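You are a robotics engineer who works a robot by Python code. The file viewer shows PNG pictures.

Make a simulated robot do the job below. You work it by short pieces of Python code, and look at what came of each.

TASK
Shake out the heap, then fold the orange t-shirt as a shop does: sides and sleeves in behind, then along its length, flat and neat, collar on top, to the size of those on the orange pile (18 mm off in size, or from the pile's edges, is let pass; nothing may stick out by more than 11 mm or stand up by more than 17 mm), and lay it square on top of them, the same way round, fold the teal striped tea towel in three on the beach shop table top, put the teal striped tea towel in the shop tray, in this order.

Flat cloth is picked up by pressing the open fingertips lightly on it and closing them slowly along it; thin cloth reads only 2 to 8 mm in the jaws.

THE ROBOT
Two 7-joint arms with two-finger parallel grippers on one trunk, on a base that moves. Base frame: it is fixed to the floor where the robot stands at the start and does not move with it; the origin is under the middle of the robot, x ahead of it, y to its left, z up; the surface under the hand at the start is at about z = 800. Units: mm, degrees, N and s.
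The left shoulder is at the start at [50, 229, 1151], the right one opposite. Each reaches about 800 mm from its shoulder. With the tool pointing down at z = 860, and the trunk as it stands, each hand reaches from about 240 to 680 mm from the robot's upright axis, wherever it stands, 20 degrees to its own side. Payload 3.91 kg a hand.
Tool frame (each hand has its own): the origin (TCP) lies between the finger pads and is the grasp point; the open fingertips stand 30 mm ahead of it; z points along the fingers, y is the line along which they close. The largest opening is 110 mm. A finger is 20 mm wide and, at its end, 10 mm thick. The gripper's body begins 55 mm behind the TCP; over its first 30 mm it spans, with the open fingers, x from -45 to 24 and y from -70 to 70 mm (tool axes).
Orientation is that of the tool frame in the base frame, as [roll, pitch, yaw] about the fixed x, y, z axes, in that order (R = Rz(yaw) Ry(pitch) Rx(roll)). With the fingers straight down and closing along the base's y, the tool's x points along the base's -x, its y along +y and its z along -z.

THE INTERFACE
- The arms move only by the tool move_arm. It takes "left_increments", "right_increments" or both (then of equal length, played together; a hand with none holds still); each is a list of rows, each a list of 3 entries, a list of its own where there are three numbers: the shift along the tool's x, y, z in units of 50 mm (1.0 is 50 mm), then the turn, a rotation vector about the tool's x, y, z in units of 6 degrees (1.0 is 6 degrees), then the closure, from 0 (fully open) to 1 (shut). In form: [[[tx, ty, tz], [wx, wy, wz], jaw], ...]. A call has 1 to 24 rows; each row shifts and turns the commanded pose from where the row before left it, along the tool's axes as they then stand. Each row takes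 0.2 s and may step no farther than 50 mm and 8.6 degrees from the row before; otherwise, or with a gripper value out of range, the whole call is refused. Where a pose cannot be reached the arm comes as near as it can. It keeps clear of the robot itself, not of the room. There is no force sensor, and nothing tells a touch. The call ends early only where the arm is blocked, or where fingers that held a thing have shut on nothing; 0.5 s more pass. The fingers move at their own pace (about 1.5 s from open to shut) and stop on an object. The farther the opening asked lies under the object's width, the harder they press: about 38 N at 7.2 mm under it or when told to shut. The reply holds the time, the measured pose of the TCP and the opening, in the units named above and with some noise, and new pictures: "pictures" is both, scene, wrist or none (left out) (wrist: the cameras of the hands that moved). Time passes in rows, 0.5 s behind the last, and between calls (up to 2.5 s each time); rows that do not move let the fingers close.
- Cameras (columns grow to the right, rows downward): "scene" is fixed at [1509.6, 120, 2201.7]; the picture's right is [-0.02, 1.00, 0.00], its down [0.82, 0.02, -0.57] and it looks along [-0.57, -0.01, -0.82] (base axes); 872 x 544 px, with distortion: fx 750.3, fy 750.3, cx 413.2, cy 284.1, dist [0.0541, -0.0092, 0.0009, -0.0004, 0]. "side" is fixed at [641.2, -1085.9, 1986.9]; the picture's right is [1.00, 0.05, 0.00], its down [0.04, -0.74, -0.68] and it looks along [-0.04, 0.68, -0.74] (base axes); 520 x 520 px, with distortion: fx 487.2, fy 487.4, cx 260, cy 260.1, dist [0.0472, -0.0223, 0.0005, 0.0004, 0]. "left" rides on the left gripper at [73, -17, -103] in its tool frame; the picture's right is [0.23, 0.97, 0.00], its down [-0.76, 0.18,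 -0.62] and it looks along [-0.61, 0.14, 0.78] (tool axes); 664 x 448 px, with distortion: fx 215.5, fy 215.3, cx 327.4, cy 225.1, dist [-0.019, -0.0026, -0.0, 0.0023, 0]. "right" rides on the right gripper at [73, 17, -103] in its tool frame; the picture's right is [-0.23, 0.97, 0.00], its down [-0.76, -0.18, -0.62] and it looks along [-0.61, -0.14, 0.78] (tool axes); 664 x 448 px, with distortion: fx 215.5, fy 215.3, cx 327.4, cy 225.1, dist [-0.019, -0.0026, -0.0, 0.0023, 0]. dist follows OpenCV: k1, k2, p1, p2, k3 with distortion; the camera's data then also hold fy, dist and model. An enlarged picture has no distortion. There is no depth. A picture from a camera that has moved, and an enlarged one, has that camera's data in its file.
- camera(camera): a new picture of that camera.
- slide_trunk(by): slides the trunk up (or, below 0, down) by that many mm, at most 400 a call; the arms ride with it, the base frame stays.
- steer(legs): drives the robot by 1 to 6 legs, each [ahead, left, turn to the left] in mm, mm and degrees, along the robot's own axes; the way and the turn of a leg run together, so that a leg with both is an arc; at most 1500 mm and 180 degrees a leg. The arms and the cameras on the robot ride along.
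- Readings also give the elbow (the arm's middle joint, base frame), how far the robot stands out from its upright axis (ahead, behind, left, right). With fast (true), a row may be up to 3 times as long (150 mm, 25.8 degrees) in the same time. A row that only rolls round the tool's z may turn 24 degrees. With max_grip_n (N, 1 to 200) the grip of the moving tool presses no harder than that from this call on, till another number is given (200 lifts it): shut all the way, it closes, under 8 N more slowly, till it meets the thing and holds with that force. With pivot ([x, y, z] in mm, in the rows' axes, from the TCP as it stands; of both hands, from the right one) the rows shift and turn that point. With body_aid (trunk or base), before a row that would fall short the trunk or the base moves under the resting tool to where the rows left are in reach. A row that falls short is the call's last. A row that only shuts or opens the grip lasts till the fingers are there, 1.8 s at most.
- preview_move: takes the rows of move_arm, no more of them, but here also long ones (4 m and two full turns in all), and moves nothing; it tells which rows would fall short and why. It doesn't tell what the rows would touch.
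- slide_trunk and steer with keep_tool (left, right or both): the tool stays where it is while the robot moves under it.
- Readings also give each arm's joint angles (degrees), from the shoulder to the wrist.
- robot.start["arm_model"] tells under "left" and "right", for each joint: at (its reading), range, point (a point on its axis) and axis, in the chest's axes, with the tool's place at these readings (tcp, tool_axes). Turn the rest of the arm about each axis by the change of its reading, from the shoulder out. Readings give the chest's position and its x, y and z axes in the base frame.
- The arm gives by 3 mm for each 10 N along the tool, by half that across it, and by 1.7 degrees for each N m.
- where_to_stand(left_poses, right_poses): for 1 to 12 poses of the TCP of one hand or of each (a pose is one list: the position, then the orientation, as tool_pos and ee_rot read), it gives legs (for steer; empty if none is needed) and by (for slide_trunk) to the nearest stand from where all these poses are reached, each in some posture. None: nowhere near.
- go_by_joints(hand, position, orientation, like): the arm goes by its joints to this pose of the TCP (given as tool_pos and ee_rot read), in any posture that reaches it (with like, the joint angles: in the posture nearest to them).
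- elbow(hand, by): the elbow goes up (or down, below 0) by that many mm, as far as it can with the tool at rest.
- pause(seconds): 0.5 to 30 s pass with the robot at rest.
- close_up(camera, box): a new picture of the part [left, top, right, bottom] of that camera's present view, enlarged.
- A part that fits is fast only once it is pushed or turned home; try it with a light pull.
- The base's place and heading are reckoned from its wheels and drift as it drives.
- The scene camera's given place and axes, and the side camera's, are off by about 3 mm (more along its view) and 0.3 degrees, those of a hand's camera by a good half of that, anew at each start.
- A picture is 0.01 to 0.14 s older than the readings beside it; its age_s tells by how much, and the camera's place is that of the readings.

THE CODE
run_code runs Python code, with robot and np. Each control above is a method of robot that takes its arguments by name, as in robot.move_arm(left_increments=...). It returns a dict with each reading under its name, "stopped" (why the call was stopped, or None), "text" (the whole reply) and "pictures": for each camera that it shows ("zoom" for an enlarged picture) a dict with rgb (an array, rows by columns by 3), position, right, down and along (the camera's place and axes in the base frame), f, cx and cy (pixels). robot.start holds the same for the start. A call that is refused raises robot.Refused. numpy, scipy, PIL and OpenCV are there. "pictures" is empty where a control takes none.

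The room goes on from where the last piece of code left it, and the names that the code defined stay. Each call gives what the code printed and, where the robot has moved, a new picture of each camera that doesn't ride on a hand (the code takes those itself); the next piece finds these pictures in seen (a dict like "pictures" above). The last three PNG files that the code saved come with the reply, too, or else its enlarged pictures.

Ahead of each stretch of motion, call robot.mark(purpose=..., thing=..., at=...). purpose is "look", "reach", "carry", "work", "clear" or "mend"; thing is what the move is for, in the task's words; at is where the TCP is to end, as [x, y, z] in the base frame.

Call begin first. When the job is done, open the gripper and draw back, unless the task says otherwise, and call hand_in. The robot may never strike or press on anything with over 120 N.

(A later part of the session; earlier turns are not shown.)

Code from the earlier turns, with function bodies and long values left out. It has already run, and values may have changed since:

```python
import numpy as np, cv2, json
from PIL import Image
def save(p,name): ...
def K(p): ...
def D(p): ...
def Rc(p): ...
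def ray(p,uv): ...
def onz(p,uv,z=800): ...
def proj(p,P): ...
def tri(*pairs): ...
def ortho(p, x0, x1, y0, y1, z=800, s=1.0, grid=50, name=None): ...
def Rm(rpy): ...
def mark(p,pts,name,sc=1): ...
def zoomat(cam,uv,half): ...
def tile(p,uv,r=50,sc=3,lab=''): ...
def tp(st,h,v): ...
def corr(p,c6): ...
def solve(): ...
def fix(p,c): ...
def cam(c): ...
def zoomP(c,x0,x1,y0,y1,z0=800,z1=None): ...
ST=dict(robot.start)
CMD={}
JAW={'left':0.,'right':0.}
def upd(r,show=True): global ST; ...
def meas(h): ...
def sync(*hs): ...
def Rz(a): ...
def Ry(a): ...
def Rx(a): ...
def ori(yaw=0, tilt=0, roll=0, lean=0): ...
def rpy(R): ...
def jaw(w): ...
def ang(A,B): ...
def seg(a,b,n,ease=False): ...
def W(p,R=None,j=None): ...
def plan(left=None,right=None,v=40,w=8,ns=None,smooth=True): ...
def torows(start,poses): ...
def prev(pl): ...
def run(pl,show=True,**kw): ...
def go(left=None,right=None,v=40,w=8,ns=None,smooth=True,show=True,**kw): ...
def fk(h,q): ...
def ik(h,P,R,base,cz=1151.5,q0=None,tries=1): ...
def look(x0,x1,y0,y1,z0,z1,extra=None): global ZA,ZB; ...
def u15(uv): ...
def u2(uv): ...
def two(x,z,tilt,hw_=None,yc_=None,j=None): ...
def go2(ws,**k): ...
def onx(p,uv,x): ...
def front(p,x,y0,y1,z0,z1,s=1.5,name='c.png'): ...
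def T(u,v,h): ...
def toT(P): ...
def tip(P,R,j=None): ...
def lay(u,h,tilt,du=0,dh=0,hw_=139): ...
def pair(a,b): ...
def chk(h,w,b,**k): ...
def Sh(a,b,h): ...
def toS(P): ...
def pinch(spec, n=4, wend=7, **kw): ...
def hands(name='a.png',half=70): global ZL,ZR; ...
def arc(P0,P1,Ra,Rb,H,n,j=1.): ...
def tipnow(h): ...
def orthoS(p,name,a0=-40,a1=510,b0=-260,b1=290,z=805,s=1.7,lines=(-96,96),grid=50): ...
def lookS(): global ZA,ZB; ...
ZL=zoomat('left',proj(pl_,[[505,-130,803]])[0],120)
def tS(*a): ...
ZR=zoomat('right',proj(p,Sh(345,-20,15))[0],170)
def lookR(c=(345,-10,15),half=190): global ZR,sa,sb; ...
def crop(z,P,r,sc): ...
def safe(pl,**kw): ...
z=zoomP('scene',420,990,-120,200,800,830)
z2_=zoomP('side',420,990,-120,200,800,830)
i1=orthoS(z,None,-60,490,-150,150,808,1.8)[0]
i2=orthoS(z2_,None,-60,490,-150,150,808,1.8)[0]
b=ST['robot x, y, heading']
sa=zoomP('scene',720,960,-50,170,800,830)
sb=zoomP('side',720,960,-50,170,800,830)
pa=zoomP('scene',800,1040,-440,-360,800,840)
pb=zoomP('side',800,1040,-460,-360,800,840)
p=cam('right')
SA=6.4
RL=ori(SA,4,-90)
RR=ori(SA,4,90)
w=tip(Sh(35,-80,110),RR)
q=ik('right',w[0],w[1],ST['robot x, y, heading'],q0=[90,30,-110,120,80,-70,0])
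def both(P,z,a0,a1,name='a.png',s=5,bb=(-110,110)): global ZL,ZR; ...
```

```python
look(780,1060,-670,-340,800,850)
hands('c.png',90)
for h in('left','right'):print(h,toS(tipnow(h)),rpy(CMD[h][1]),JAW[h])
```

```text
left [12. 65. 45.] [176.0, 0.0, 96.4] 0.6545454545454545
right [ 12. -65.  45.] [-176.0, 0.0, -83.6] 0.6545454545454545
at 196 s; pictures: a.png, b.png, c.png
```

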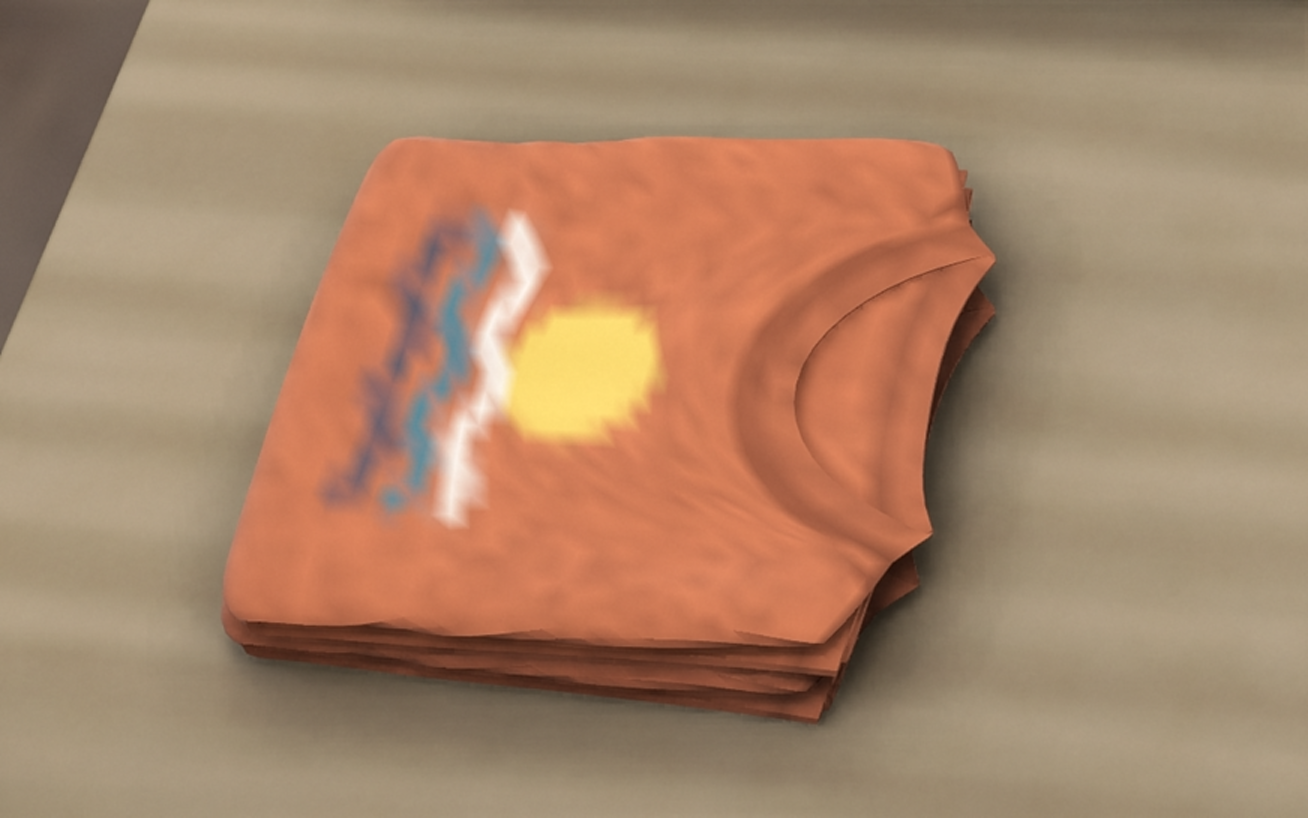

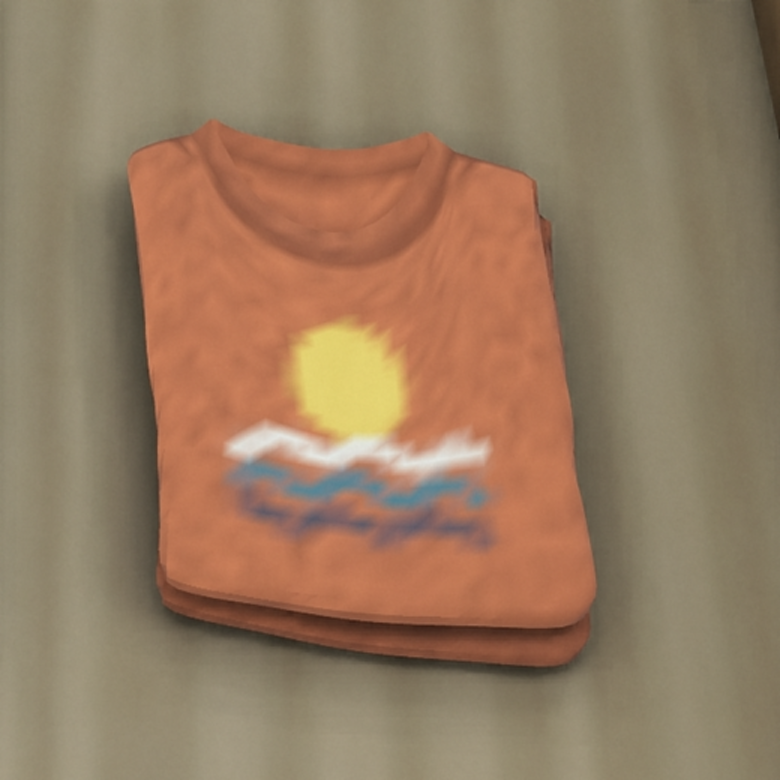

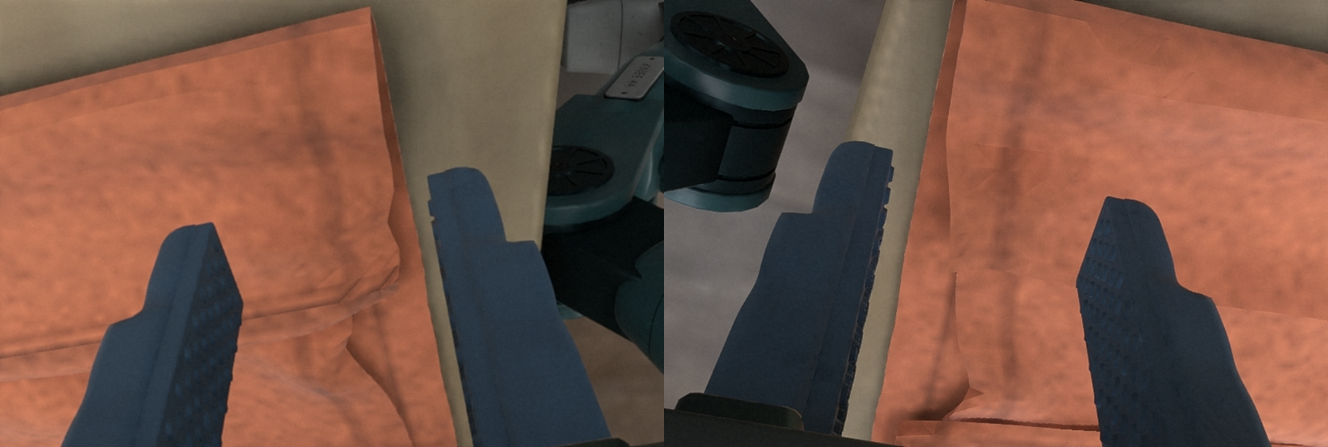

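```python
robot.mark(purpose="reach",thing="orange t-shirt (hem)",at=(Sh(12,65,3.5)+[0,0,30]).round().tolist())
go(left=[tip(Sh(12,65,14),RL),tip(Sh(12,65,3.5),RL)],right=[tip(Sh(12,-65,13),RR),tip(Sh(12,-65,2.0),RR)],ns=[2,2])
hands('c.png',90)
```

```text
t 196.9 stopped: None base [206.1, 42.3, -2.4] chest z 1153.9
  left [458.0, 82.6, 834.0] [175.7, 0.1, 96.5] w 38.4 q [84, 18, -115, 131, 64, -77, 37] elb [569, 340, 1112]
  right [472.5, -47.4, 832.7] [-176.0, -0.4, -83.3] w 39.4 q [84, 28, -116, 132, 62, -74, 12] elb [526, -325, 1117]
  err {'left': ([-0.1, 0.1, 0.6], np.float64(0.3)), 'right': ([-0.0, -0.7, 0.8], np.float64(0.5))}
at 197 s; pictures: scene, side, c.png
```

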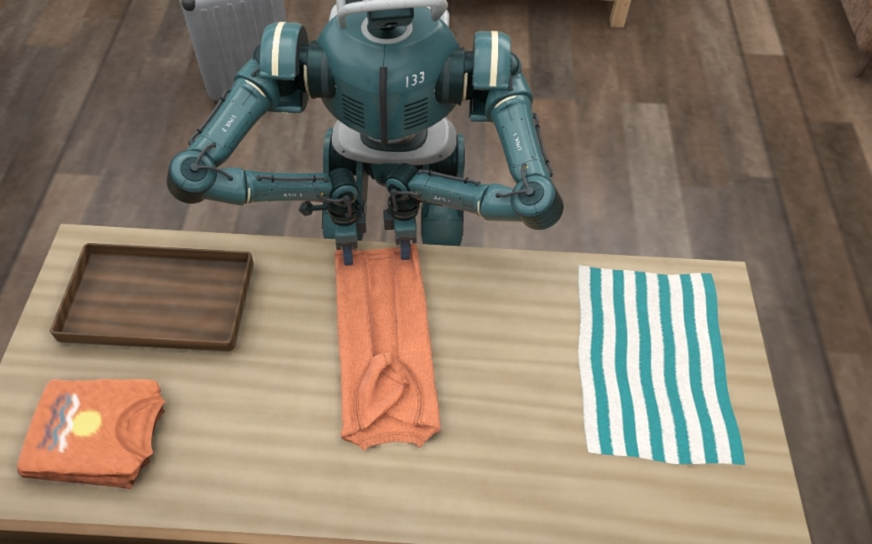

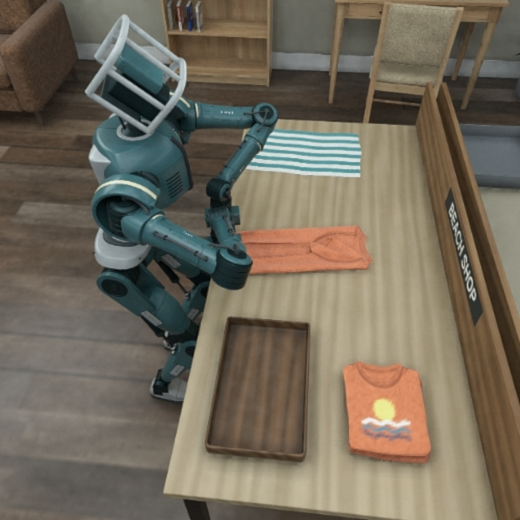

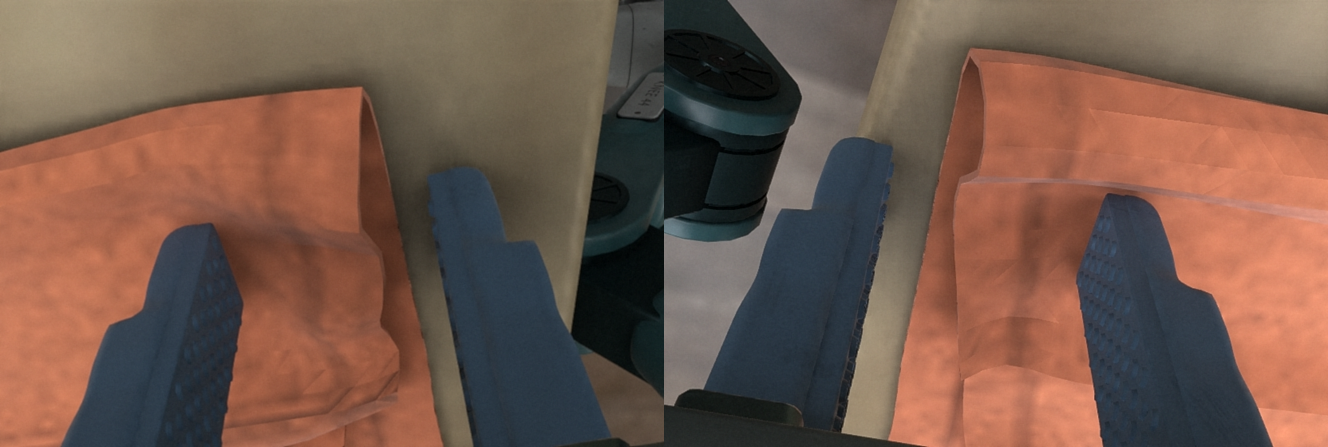

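```python
robot.mark(purpose="work",thing="orange t-shirt (pinch the hem)",at=(Sh(27,65,2.3)+[0,0,30]).round().tolist())
CMD['left']=(CMD['left'][0]-[0,0,0],CMD['left'][1])
pl={}
for h,s in {'left':1,'right':-1}.items():
    p,R=CMD[h];w0=110*(1-JAW[h]);d=R[:,1].copy();d[2]=0;d/=np.linalg.norm(d);out=[(p-[0,0,1.2],R,JAW[h])];n=4
    for i in range(1,n+1):
        w=w0+(7-w0)*i/n;out.append((p-[0,0,1.2+0.6*i/n]+s*d*(w0-w)/2,R,jaw(w) if i<n else 1.))
    out+= [(out[-1][0],R,1.)]*2;pl[h]=out
run(pl,max_grip_n=15)
hands('c.png',90)
```

```text
t 199.1 stopped: None base [206.1, 42.3, -2.4] chest z 1153.7
  left [474.0, 83.5, 834.5] [175.7, 0.3, 96.3] w 5.8 q [84, 20, -114, 129, 65, -76, 33] elb [567, 348, 1117]
  right [488.8, -45.1, 833.3] [-175.7, 0.0, -83.5] w 7.1 q [85, 28, -115, 130, 64, -73, 9] elb [526, -327, 1120]
  err {'left': ([0.5, -0.7, 2.9], np.float64(0.4)), 'right': ([0.9, -0.1, 3.2], np.float64(0.3))}
at 199 s; pictures: scene, side, c.png
```

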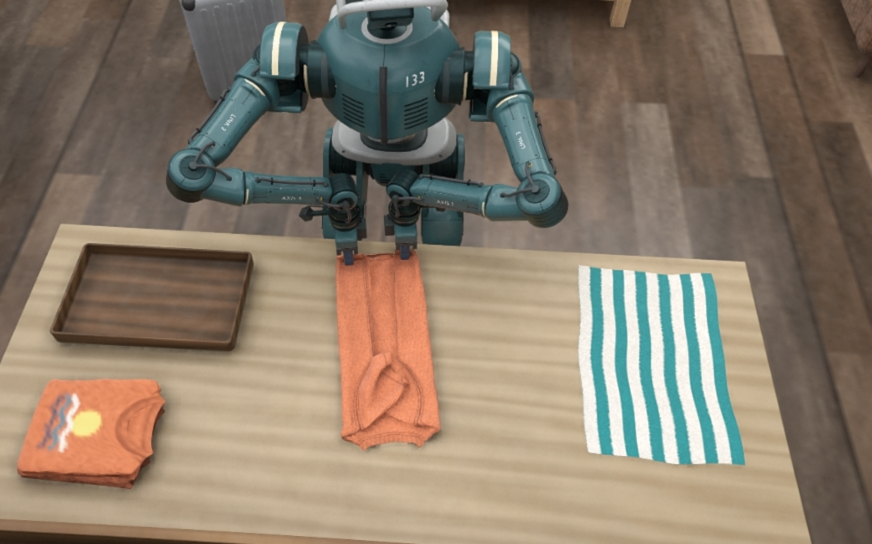

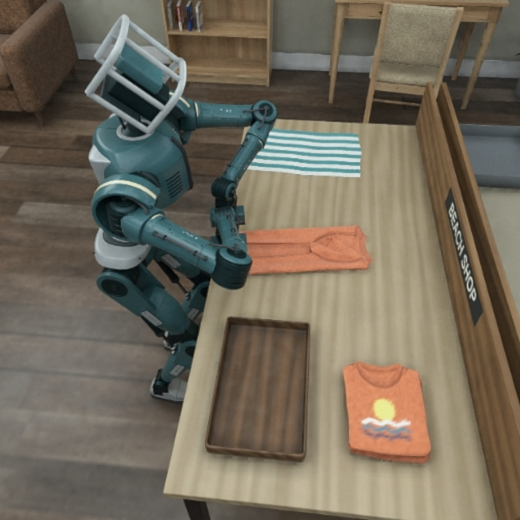

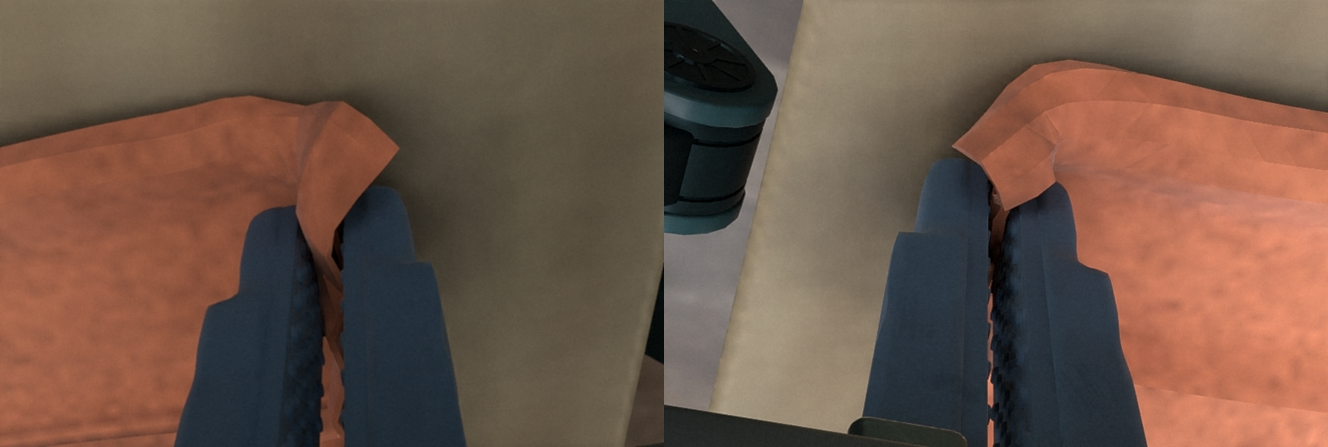

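```python
print([toS(tipnow(h)) for h in('left','right')])
for bx in (305,320):
  for cz in (1154,1110):
    for t in (0,-10,-18):
        b=(bx,42.3+(bx-206)*np.tan(np.radians(6.4)),-2.4)
        print(bx,cz,t,[ik(h,*tip(Sh(a,bb,hh),R)[:2],b,cz=cz)[:2] for h,bb,R in(('left',65,ori(SA,t,-90)),('right',-65,ori(SA,t,90))) for a,hh in((440,28),)])
```

```text
[array([27.5, 65. ,  1.7]), array([ 27.5, -65. ,   0.2])]
305 1154 0 [(0.0, [79, 15, -90, 58, 82, -82, -38]), (0.0, [78, -2, -86, 36, 79, -83, -60])]
305 1154 -10 [(0.0, [79, 7, -89, 39, 90, -89, -49]), (12.4, [80, -16, -94, 8, 92, -87, -76])]
305 1154 -18 [(3.5, [78, -7, -79, 8, 83, -96, -66]), (32.7, [80, -15, -97, 8, 96, -89, -76])]
305 1110 0 [(0.0, [85, 16, -93, 61, 87, -84, -36]), (0.0, [83, 0, -89, 41, 84, -86, -58])]
305 1110 -10 [(0.0, [84, 9, -92, 44, 95, -91, -47]), (8.3, [84, -16, -91, 8, 90, -92, -75])]
305 1110 -18 [(0.1, [82, -3, -83, 16, 89, -100, -62]), (28.5, [84, -15, -94, 8, 95, -94, -76])]
320 1154 0 [(0.0, [79, 17, -91, 64, 83, -81, -34]), (0.0, [78, 2, -88, 46, 81, -82, -55])]
320 1154 -10 [(0.0, [79, 11, -91, 48, 91, -88, -45]), (2.6, [79, -16, -83, 8, 81, -90, -75])]
320 1154 -18 [(0.0, [78, 2, -87, 27, 92, -95, -56]), (22.9, [80, -15, -96, 8, 96, -91, -76])]
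320 1110 0 [(0.0, [85, 19, -94, 67, 88, -83, -33]), (0.0, [84, 4, -91, 49, 86, -85, -53])]
320 1110 -10 [(0.0, [85, 13, -93, 51, 96, -90, -43]), (0.1, [82, -11, -84, 18, 84, -95, -70])]
320 1110 -18 [(0.0, [83, 5, -91, 33, 99, -98, -52]), (18.6, [83, -15, -92, 8, 94, -97, -75])]
at 199 s; pictures: none, as the robot has not moved
```

```python
robot.mark(purpose="work",thing="orange t-shirt (fold along its length)",at=(Sh(436,65,30)+[0,0,30]).round().tolist())
def ell(th,b,a0=27.5,a1=438,H=148,h0=2,h1=26):
    s=(1-np.cos(th))/2
    return Sh(a0+(a1-a0)*s,b,h0+(h1-h0)*s+(H-(h0+h1)/2)*np.sin(th)),s
pl={}
for h,b,ro in(('left',65,-90),('right',-65,90)):
    out=[]
    for th in np.linspace(0,np.radians(74.5),10)[1:]:
        P,s=ell(th,b);out.append(tip(P,ori(SA,4+8*np.sin(th),ro),1.))
    pl[h]=out
safe(pl)
r=robot.steer(legs=[[111,-7,3]]);upd(r);sync()
print([toS(tipnow(h)) for h in('left','right')])
look(400,1000,-200,300,800,960)
```

```text
9 rows: every row is in reach
t 201.6 stopped: None base [206.1, 42.3, -2.4] chest z 1152.9
  left [619.1, 101.1, 970.2] [168.4, 0.1, 96.1] w 4.1 q [101, 29, -101, 116, 85, -81, 6] elb [550, 393, 1203]
  right [633.7, -28.3, 969.5] [-168.1, -0.2, -83.5] w 3.7 q [101, 27, -102, 111, 85, -78, -14] elb [526, -321, 1203]
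  err {'left': ([0.2, 0.6, 0.9], np.float64(0.3)), 'right': ([0.3, 0.4, 0.2], np.float64(0.3))}
t 206.8 stopped: stopped in leg 1: the robot was blocked (the scanner: something stands in the base's way); the commanded pose is now the measured one base [311.4, 37.6, 0.5] chest z 1153.0
  left [715.2, 111.8, 969.5] [168.4, 0.1, 98.7] w 4.1 q [101, 29, -101, 116, 85, -81, 6] elb [634, 400, 1203]
  right [735.1, -16.6, 969.0] [-168.2, -0.2, -81.0] w 3.7 q [101, 27, -102, 112, 85, -78, -14] elb [641, -314, 1202]
[array([274.7,  65.7, 140.1]), array([280.3, -64.2, 139.6])]
at 207 s; pictures: scene, side, a.png, b.png
```

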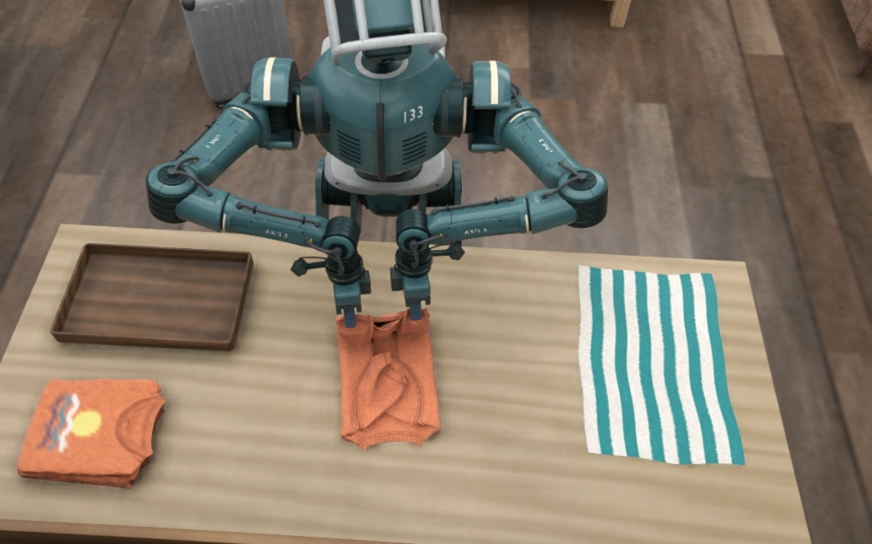

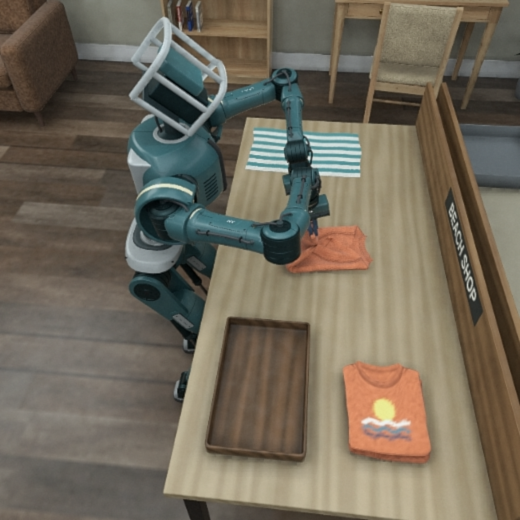

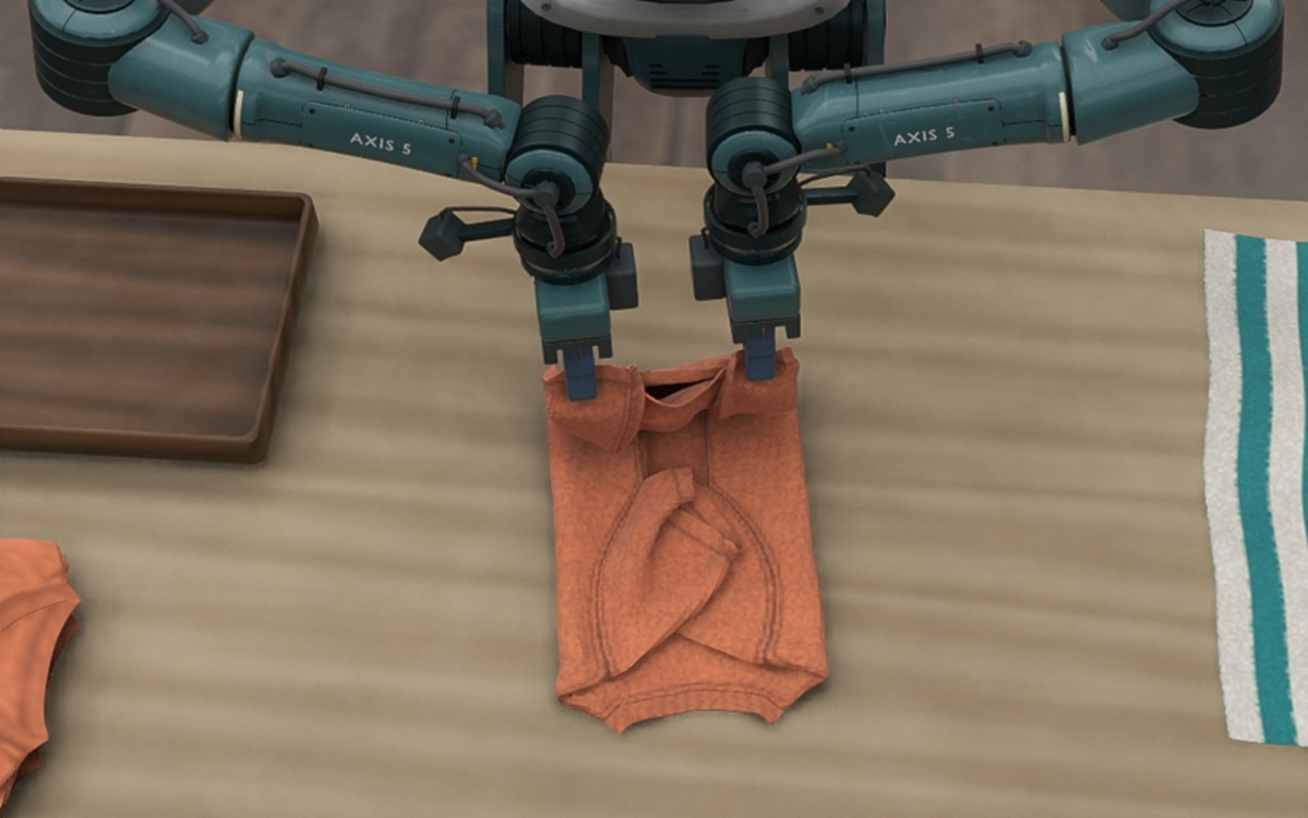

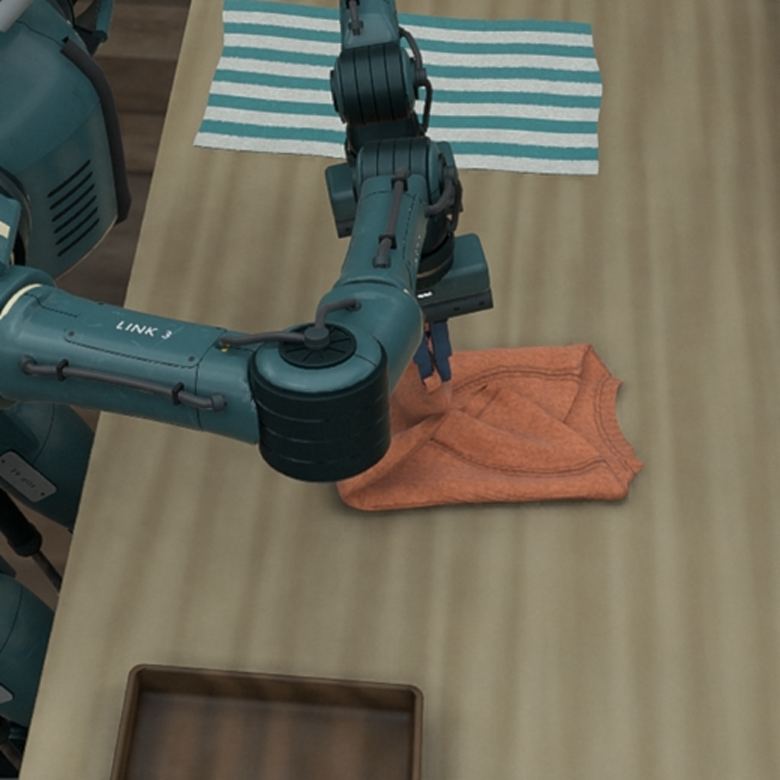

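```python
pl={}
ths=np.linspace(np.radians(102),np.pi,10)[1:]
for h,b,ro in(('left',65,-90),('right',-65,90)):
    out=[]
    for i,th in enumerate(ths):
        t=(i+1)/len(ths)
        P,s=ell(th,b,a1=436,h1=27);out.append(tip(P,ori(SA+2.5*(1-t),12-19*t,ro),1.))
    pl[h]=out
safe(pl)
look(600,1000,-120,250,800,900)
hands('c.png',110)
```

```text
9 rows: every row is in reach
t 209.8 stopped: None base [311.4, 37.6, 0.5] chest z 1153.1
  left [884.6, 130.0, 856.2] [-172.9, 0.1, 96.2] w 4.1 q [83, 9, -99, 46, 97, -82, -47] elb [664, 296, 1110]
  right [899.6, 0.6, 856.8] [173.0, -0.1, -83.7] w 3.7 q [81, -7, -100, 24, 98, -85, -65] elb [661, -133, 1103]
  err {'left': ([-0.5, -0.4, -0.6], np.float64(0.2)), 'right': ([-0.0, -0.6, 0.0], np.float64(0.1))}
at 212 s; pictures: scene, side, a.png, b.png, c.png
```

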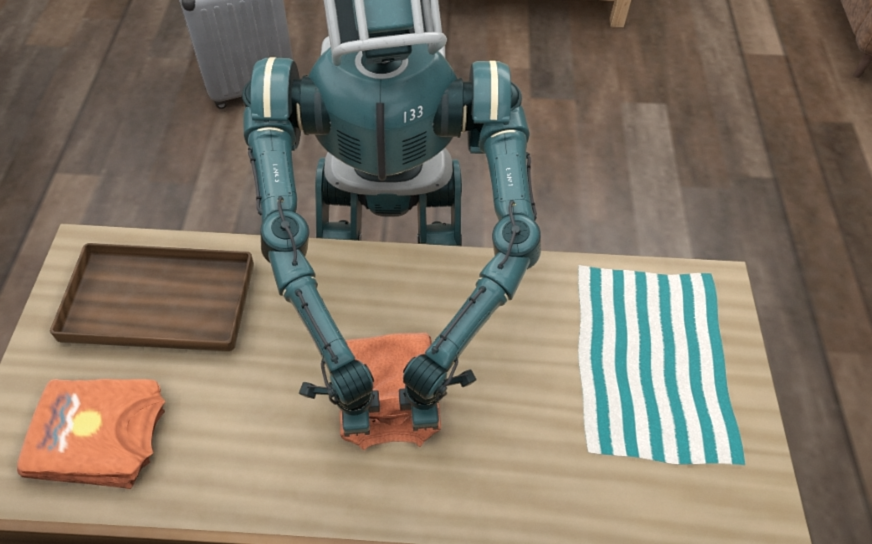

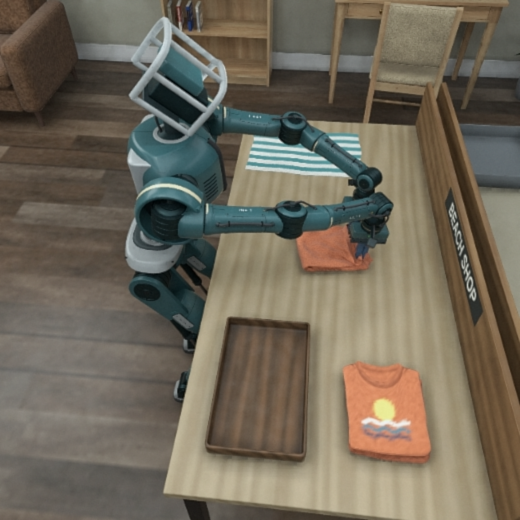

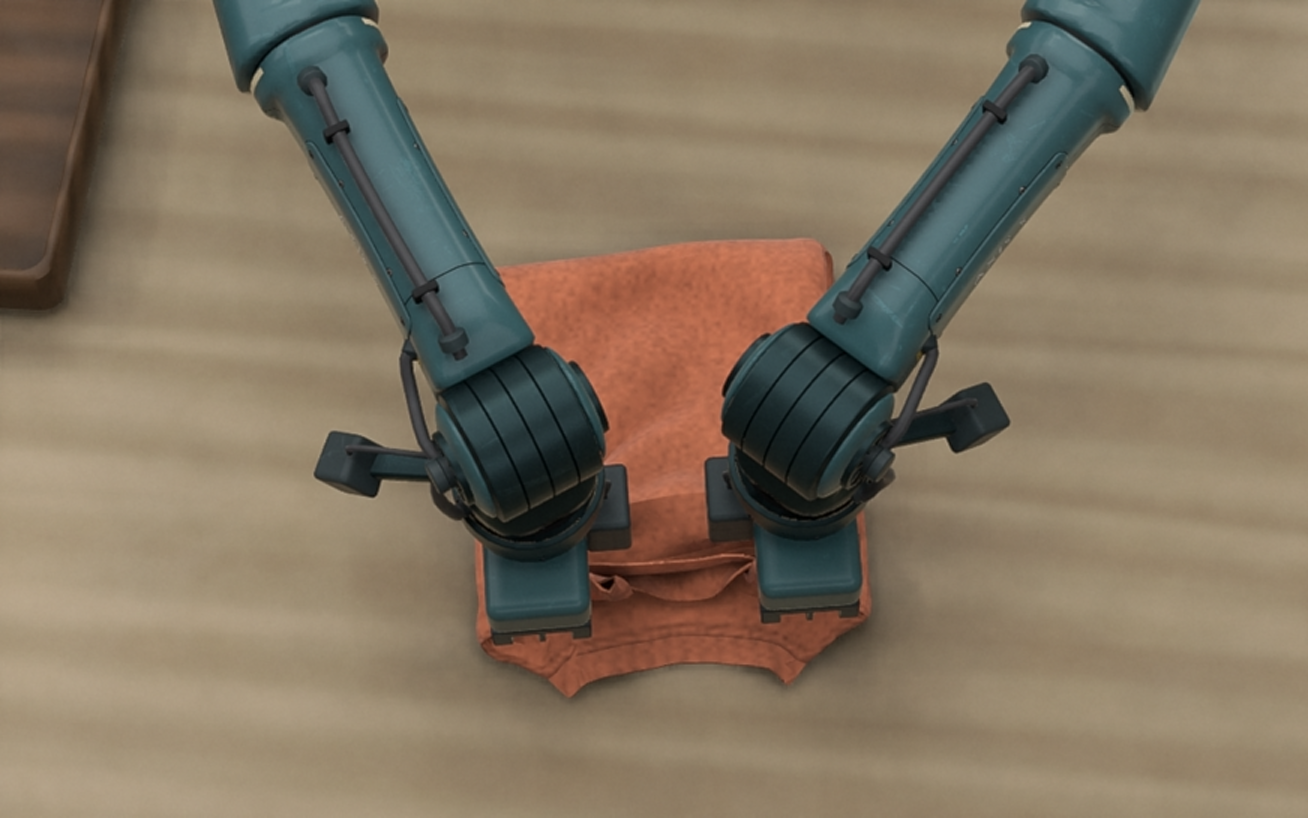

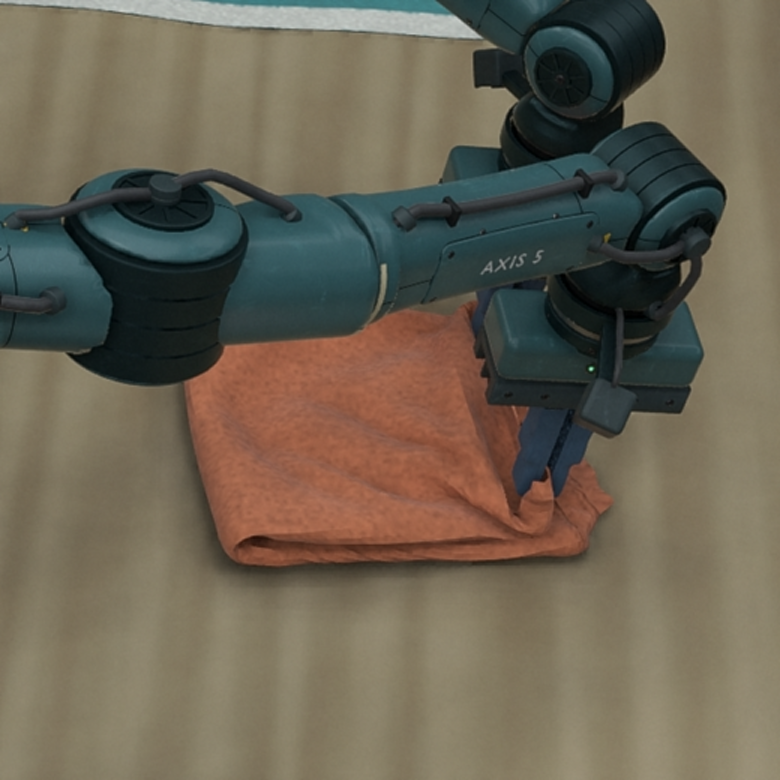

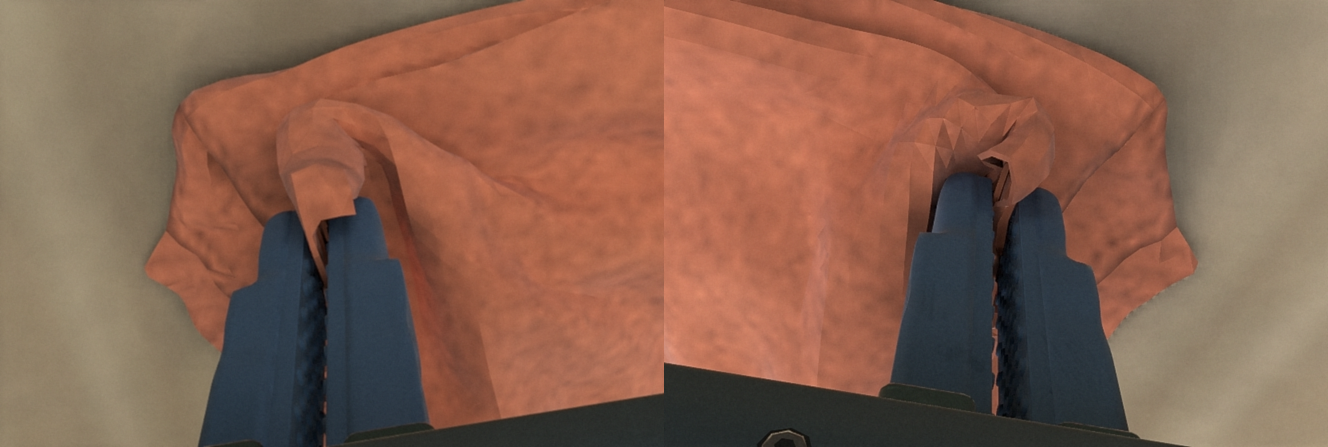

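```python
for uv in[(812,239),(740,240),(660,247),(580,257),(505,267)]:
    print('scene',uv,[toS(onz(ZA,u15(uv),z))[:2] for z in(815,825)])
for uv in[(221,545),(208,490),(195,440),(186,390)]:
    print('side',uv,[toS(onz(ZB,u15(uv),z))[:2] for z in(810,820)])
for uv in[(570,697),(787,686),(481,643),(870,612)]:
    print('collar',uv,toS(onz(ZA,u15(uv),803)))
for uv in[(590,545),(612,505)]:
    print('side',uv,toS(onz(ZB,u15(uv),803)))
orthoS(ZA,'a.png',180,520,-140,140,812,3,grid=20)
z=zoomP('side',660,960,-80,60,800,850);Image.fromarray(cv2.resize(z['rgb'],None,fx=2,fy=2,interpolation=cv2.INTER_CUBIC)).save('b.png')
```

```text
scene (812, 239) [array([243.2,  91.2]), array([249.1,  90.4])]
scene (740, 240) [array([240.3,  52. ]), array([246.2,  51.5])]
scene (660, 247) [array([240.9,   8.2]), array([246.8,   8. ])]
scene (580, 257) [array([243.3, -35.6]), array([249.2, -35.4])]
scene (505, 267) [array([246. , -76.4]), array([251.8, -76. ])]
side (221, 545) [array([253.6, -82. ]), array([252. , -90.8])]
side (208, 490) [array([251. , -38.6]), array([249.4, -47.7])]
side (195, 440) [array([247.8,   2.4]), array([246.2,  -7.2])]
side (186, 390) [array([246.9,  44.6]), array([245.3,  34.7])]
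collar (570, 697) [489.7 -54.9   3. ]
collar (787, 686) [493.5  53.6   3. ]
collar (481, 643) [456.9 -98.1   3. ]
collar (870, 612) [457.8  99.4   3. ]
side (590, 545) [468.3 -88.1   3. ]
side (612, 505) [487.7 -57.8   3. ]
at 215 s; pictures: a.png, b.png
```

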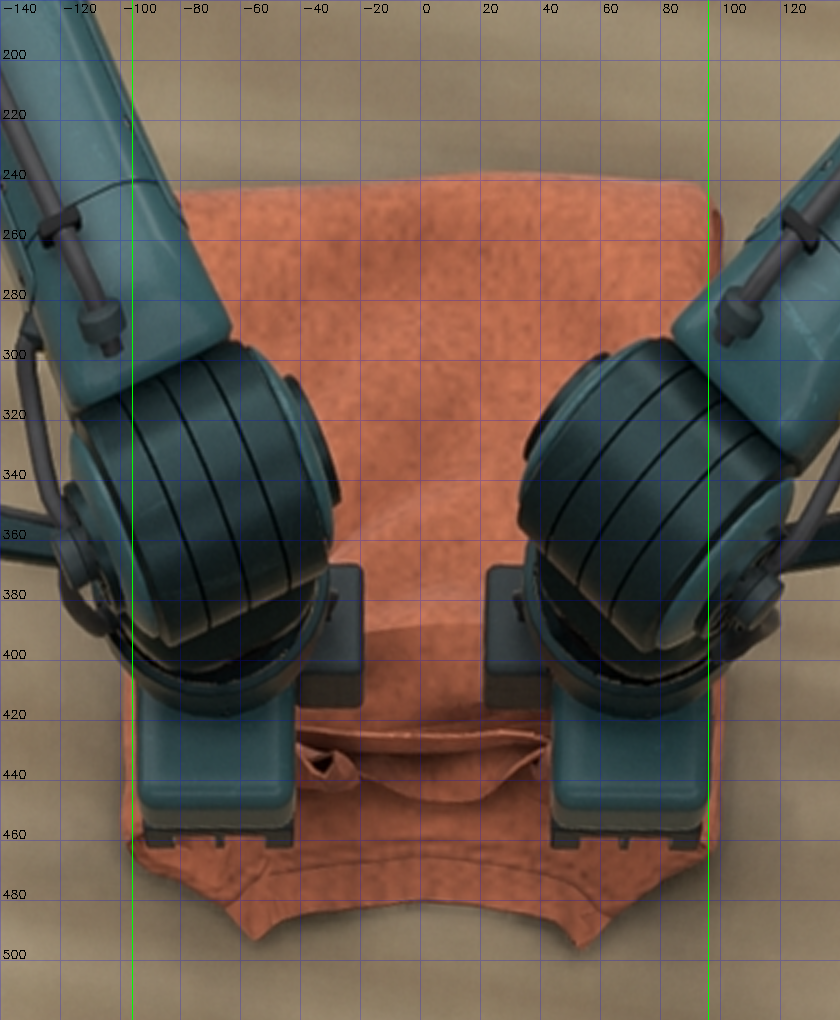

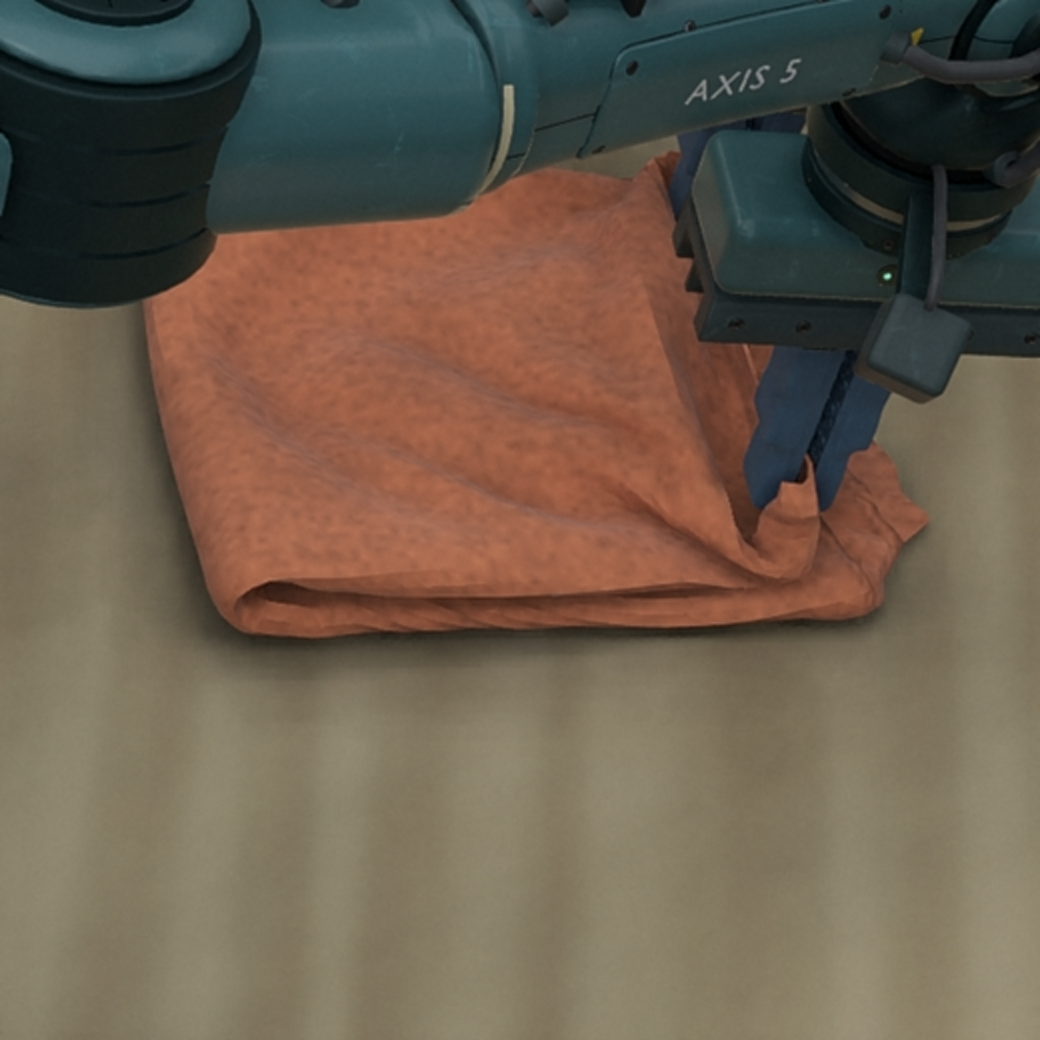

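```python
for b in ((311.4,37.6,0.5),(311,65,3),(305,65,6)):
  for cz in (1153,1080,1030):
    for t in (-6,-10):
        print(b,cz,t,[ik(h,*tip(Sh(463,bb,5),R)[:2],b,cz=cz)[:2] for h,bb,R in(('left',72,ori(SA,t,-90)),('right',-72,ori(SA,t,90)))])
```

```text
(311.4, 37.6, 0.5) 1153 -6 [(0.0, [76, 3, -84, 31, 81, -85, -56]), (10.5, [77, -13, -91, 8, 88, -81, -75])]
(311.4, 37.6, 0.5) 1153 -10 [(1.2, [77, -8, -80, 8, 80, -88, -68]), (20.6, [78, -13, -93, 8, 91, -83, -75])]
(311.4, 37.6, 0.5) 1080 -6 [(0.0, [84, 7, -90, 40, 91, -90, -51]), (3.1, [84, -14, -83, 8, 83, -90, -74])]
(311.4, 37.6, 0.5) 1080 -10 [(0.0, [84, 1, -87, 28, 90, -94, -58]), (13.2, [84, -13, -87, 8, 88, -91, -75])]
(311.4, 37.6, 0.5) 1030 -6 [(0.0, [90, 8, -93, 42, 96, -93, -50]), (1.5, [89, -14, -79, 8, 80, -96, -74])]
(311.4, 37.6, 0.5) 1030 -10 [(0.0, [89, 3, -91, 31, 96, -97, -56]), (11.5, [89, -14, -83, 8, 85, -97, -75])]
(311, 65, 3) 1153 -6 [(2.6, [77, -14, -83, 8, 81, -83, -65]), (0.1, [76, -4, -78, 17, 75, -86, -73])]
(311, 65, 3) 1153 -10 [(12.2, [77, -13, -84, 8, 84, -85, -66]), (8.9, [78, -8, -93, 8, 92, -85, -77])]
(311, 65, 3) 1080 -6 [(0.0, [83, -5, -85, 25, 86, -91, -56]), (0.0, [84, 3, -88, 31, 88, -91, -65])]
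(311, 65, 3) 1080 -10 [(4.8, [84, -13, -85, 8, 87, -93, -65]), (1.4, [84, -8, -84, 8, 84, -94, -77])]
(311, 65, 3) 1030 -6 [(0.0, [89, -4, -88, 28, 92, -95, -54]), (0.0, [90, 4, -91, 34, 93, -95, -64])]
(311, 65, 3) 1030 -10 [(3.0, [89, -13, -81, 8, 85, -98, -65]), (0.1, [88, -6, -82, 13, 84, -100, -74])]
(305, 65, 6) 1153 -6 [(14.5, [77, -16, -89, 8, 86, -80, -65]), (0.0, [76, 4, -82, 26, 79, -86, -68])]
(305, 65, 6) 1153 -10 [(24.1, [77, -16, -88, 8, 87, -82, -66]), (4.7, [78, -5, -90, 8, 89, -86, -77])]
(305, 65, 6) 1080 -6 [(7.2, [84, -17, -85, 8, 85, -89, -65]), (0.0, [84, 9, -89, 37, 90, -91, -62])]
(305, 65, 6) 1080 -10 [(16.8, [84, -16, -85, 8, 86, -90, -66]), (0.0, [83, 1, -85, 21, 86, -95, -70])]
(305, 65, 6) 1030 -6 [(5.5, [89, -17, -84, 8, 86, -94, -65]), (0.0, [90, 9, -92, 38, 95, -94, -61])]
(305, 65, 6) 1030 -10 [(15.1, [89, -16, -86, 8, 90, -95, -65]), (0.0, [89, 3, -89, 25, 93, -99, -68])]
at 215 s; pictures: none, as the robot has not moved
```

```python
robot.mark(purpose="clear",thing="orange t-shirt (let go of the hem)",at=(Sh(460,72,55)+[0,0,30]).round().tolist())
pl={}
for h,s,ro in(('left',1,-90),('right',-1,90)):
    pl[h]=[tip(Sh(a,s*b,hh),ori(SA,t,ro),jaw(w)) for a,b,hh,t,w in((438,65,25,-6,14),(442,65,24,-5,20),(445,65,25,-4,22),(452,65,30,-2,24),(458,66,40,0,28),(461,69,52,0,34),(461,72,58,0,38))]
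safe(pl)
look(600,1000,-120,250,800,900)
hands('c.png',110)
```

```text
7 rows: every row is in reach
t 216.8 stopped: None base [311.4, 37.6, 0.5] chest z 1153.0
  left [906.1, 139.5, 888.8] [-180.0, -0.3, 96.4] w 38.4 q [87, 11, -101, 51, 95, -80, -44] elb [664, 309, 1133]
  right [921.4, -3.5, 888.7] [-179.9, 0.1, -83.7] w 38.1 q [85, -2, -99, 33, 95, -81, -61] elb [668, -159, 1123]
  err {'left': ([0.5, -0.2, 0.8], np.float64(0.3)), 'right': ([-0.2, -0.1, 0.7], np.float64(0.2))}
at 217 s; pictures: scene, side, a.png, b.png, c.png
```

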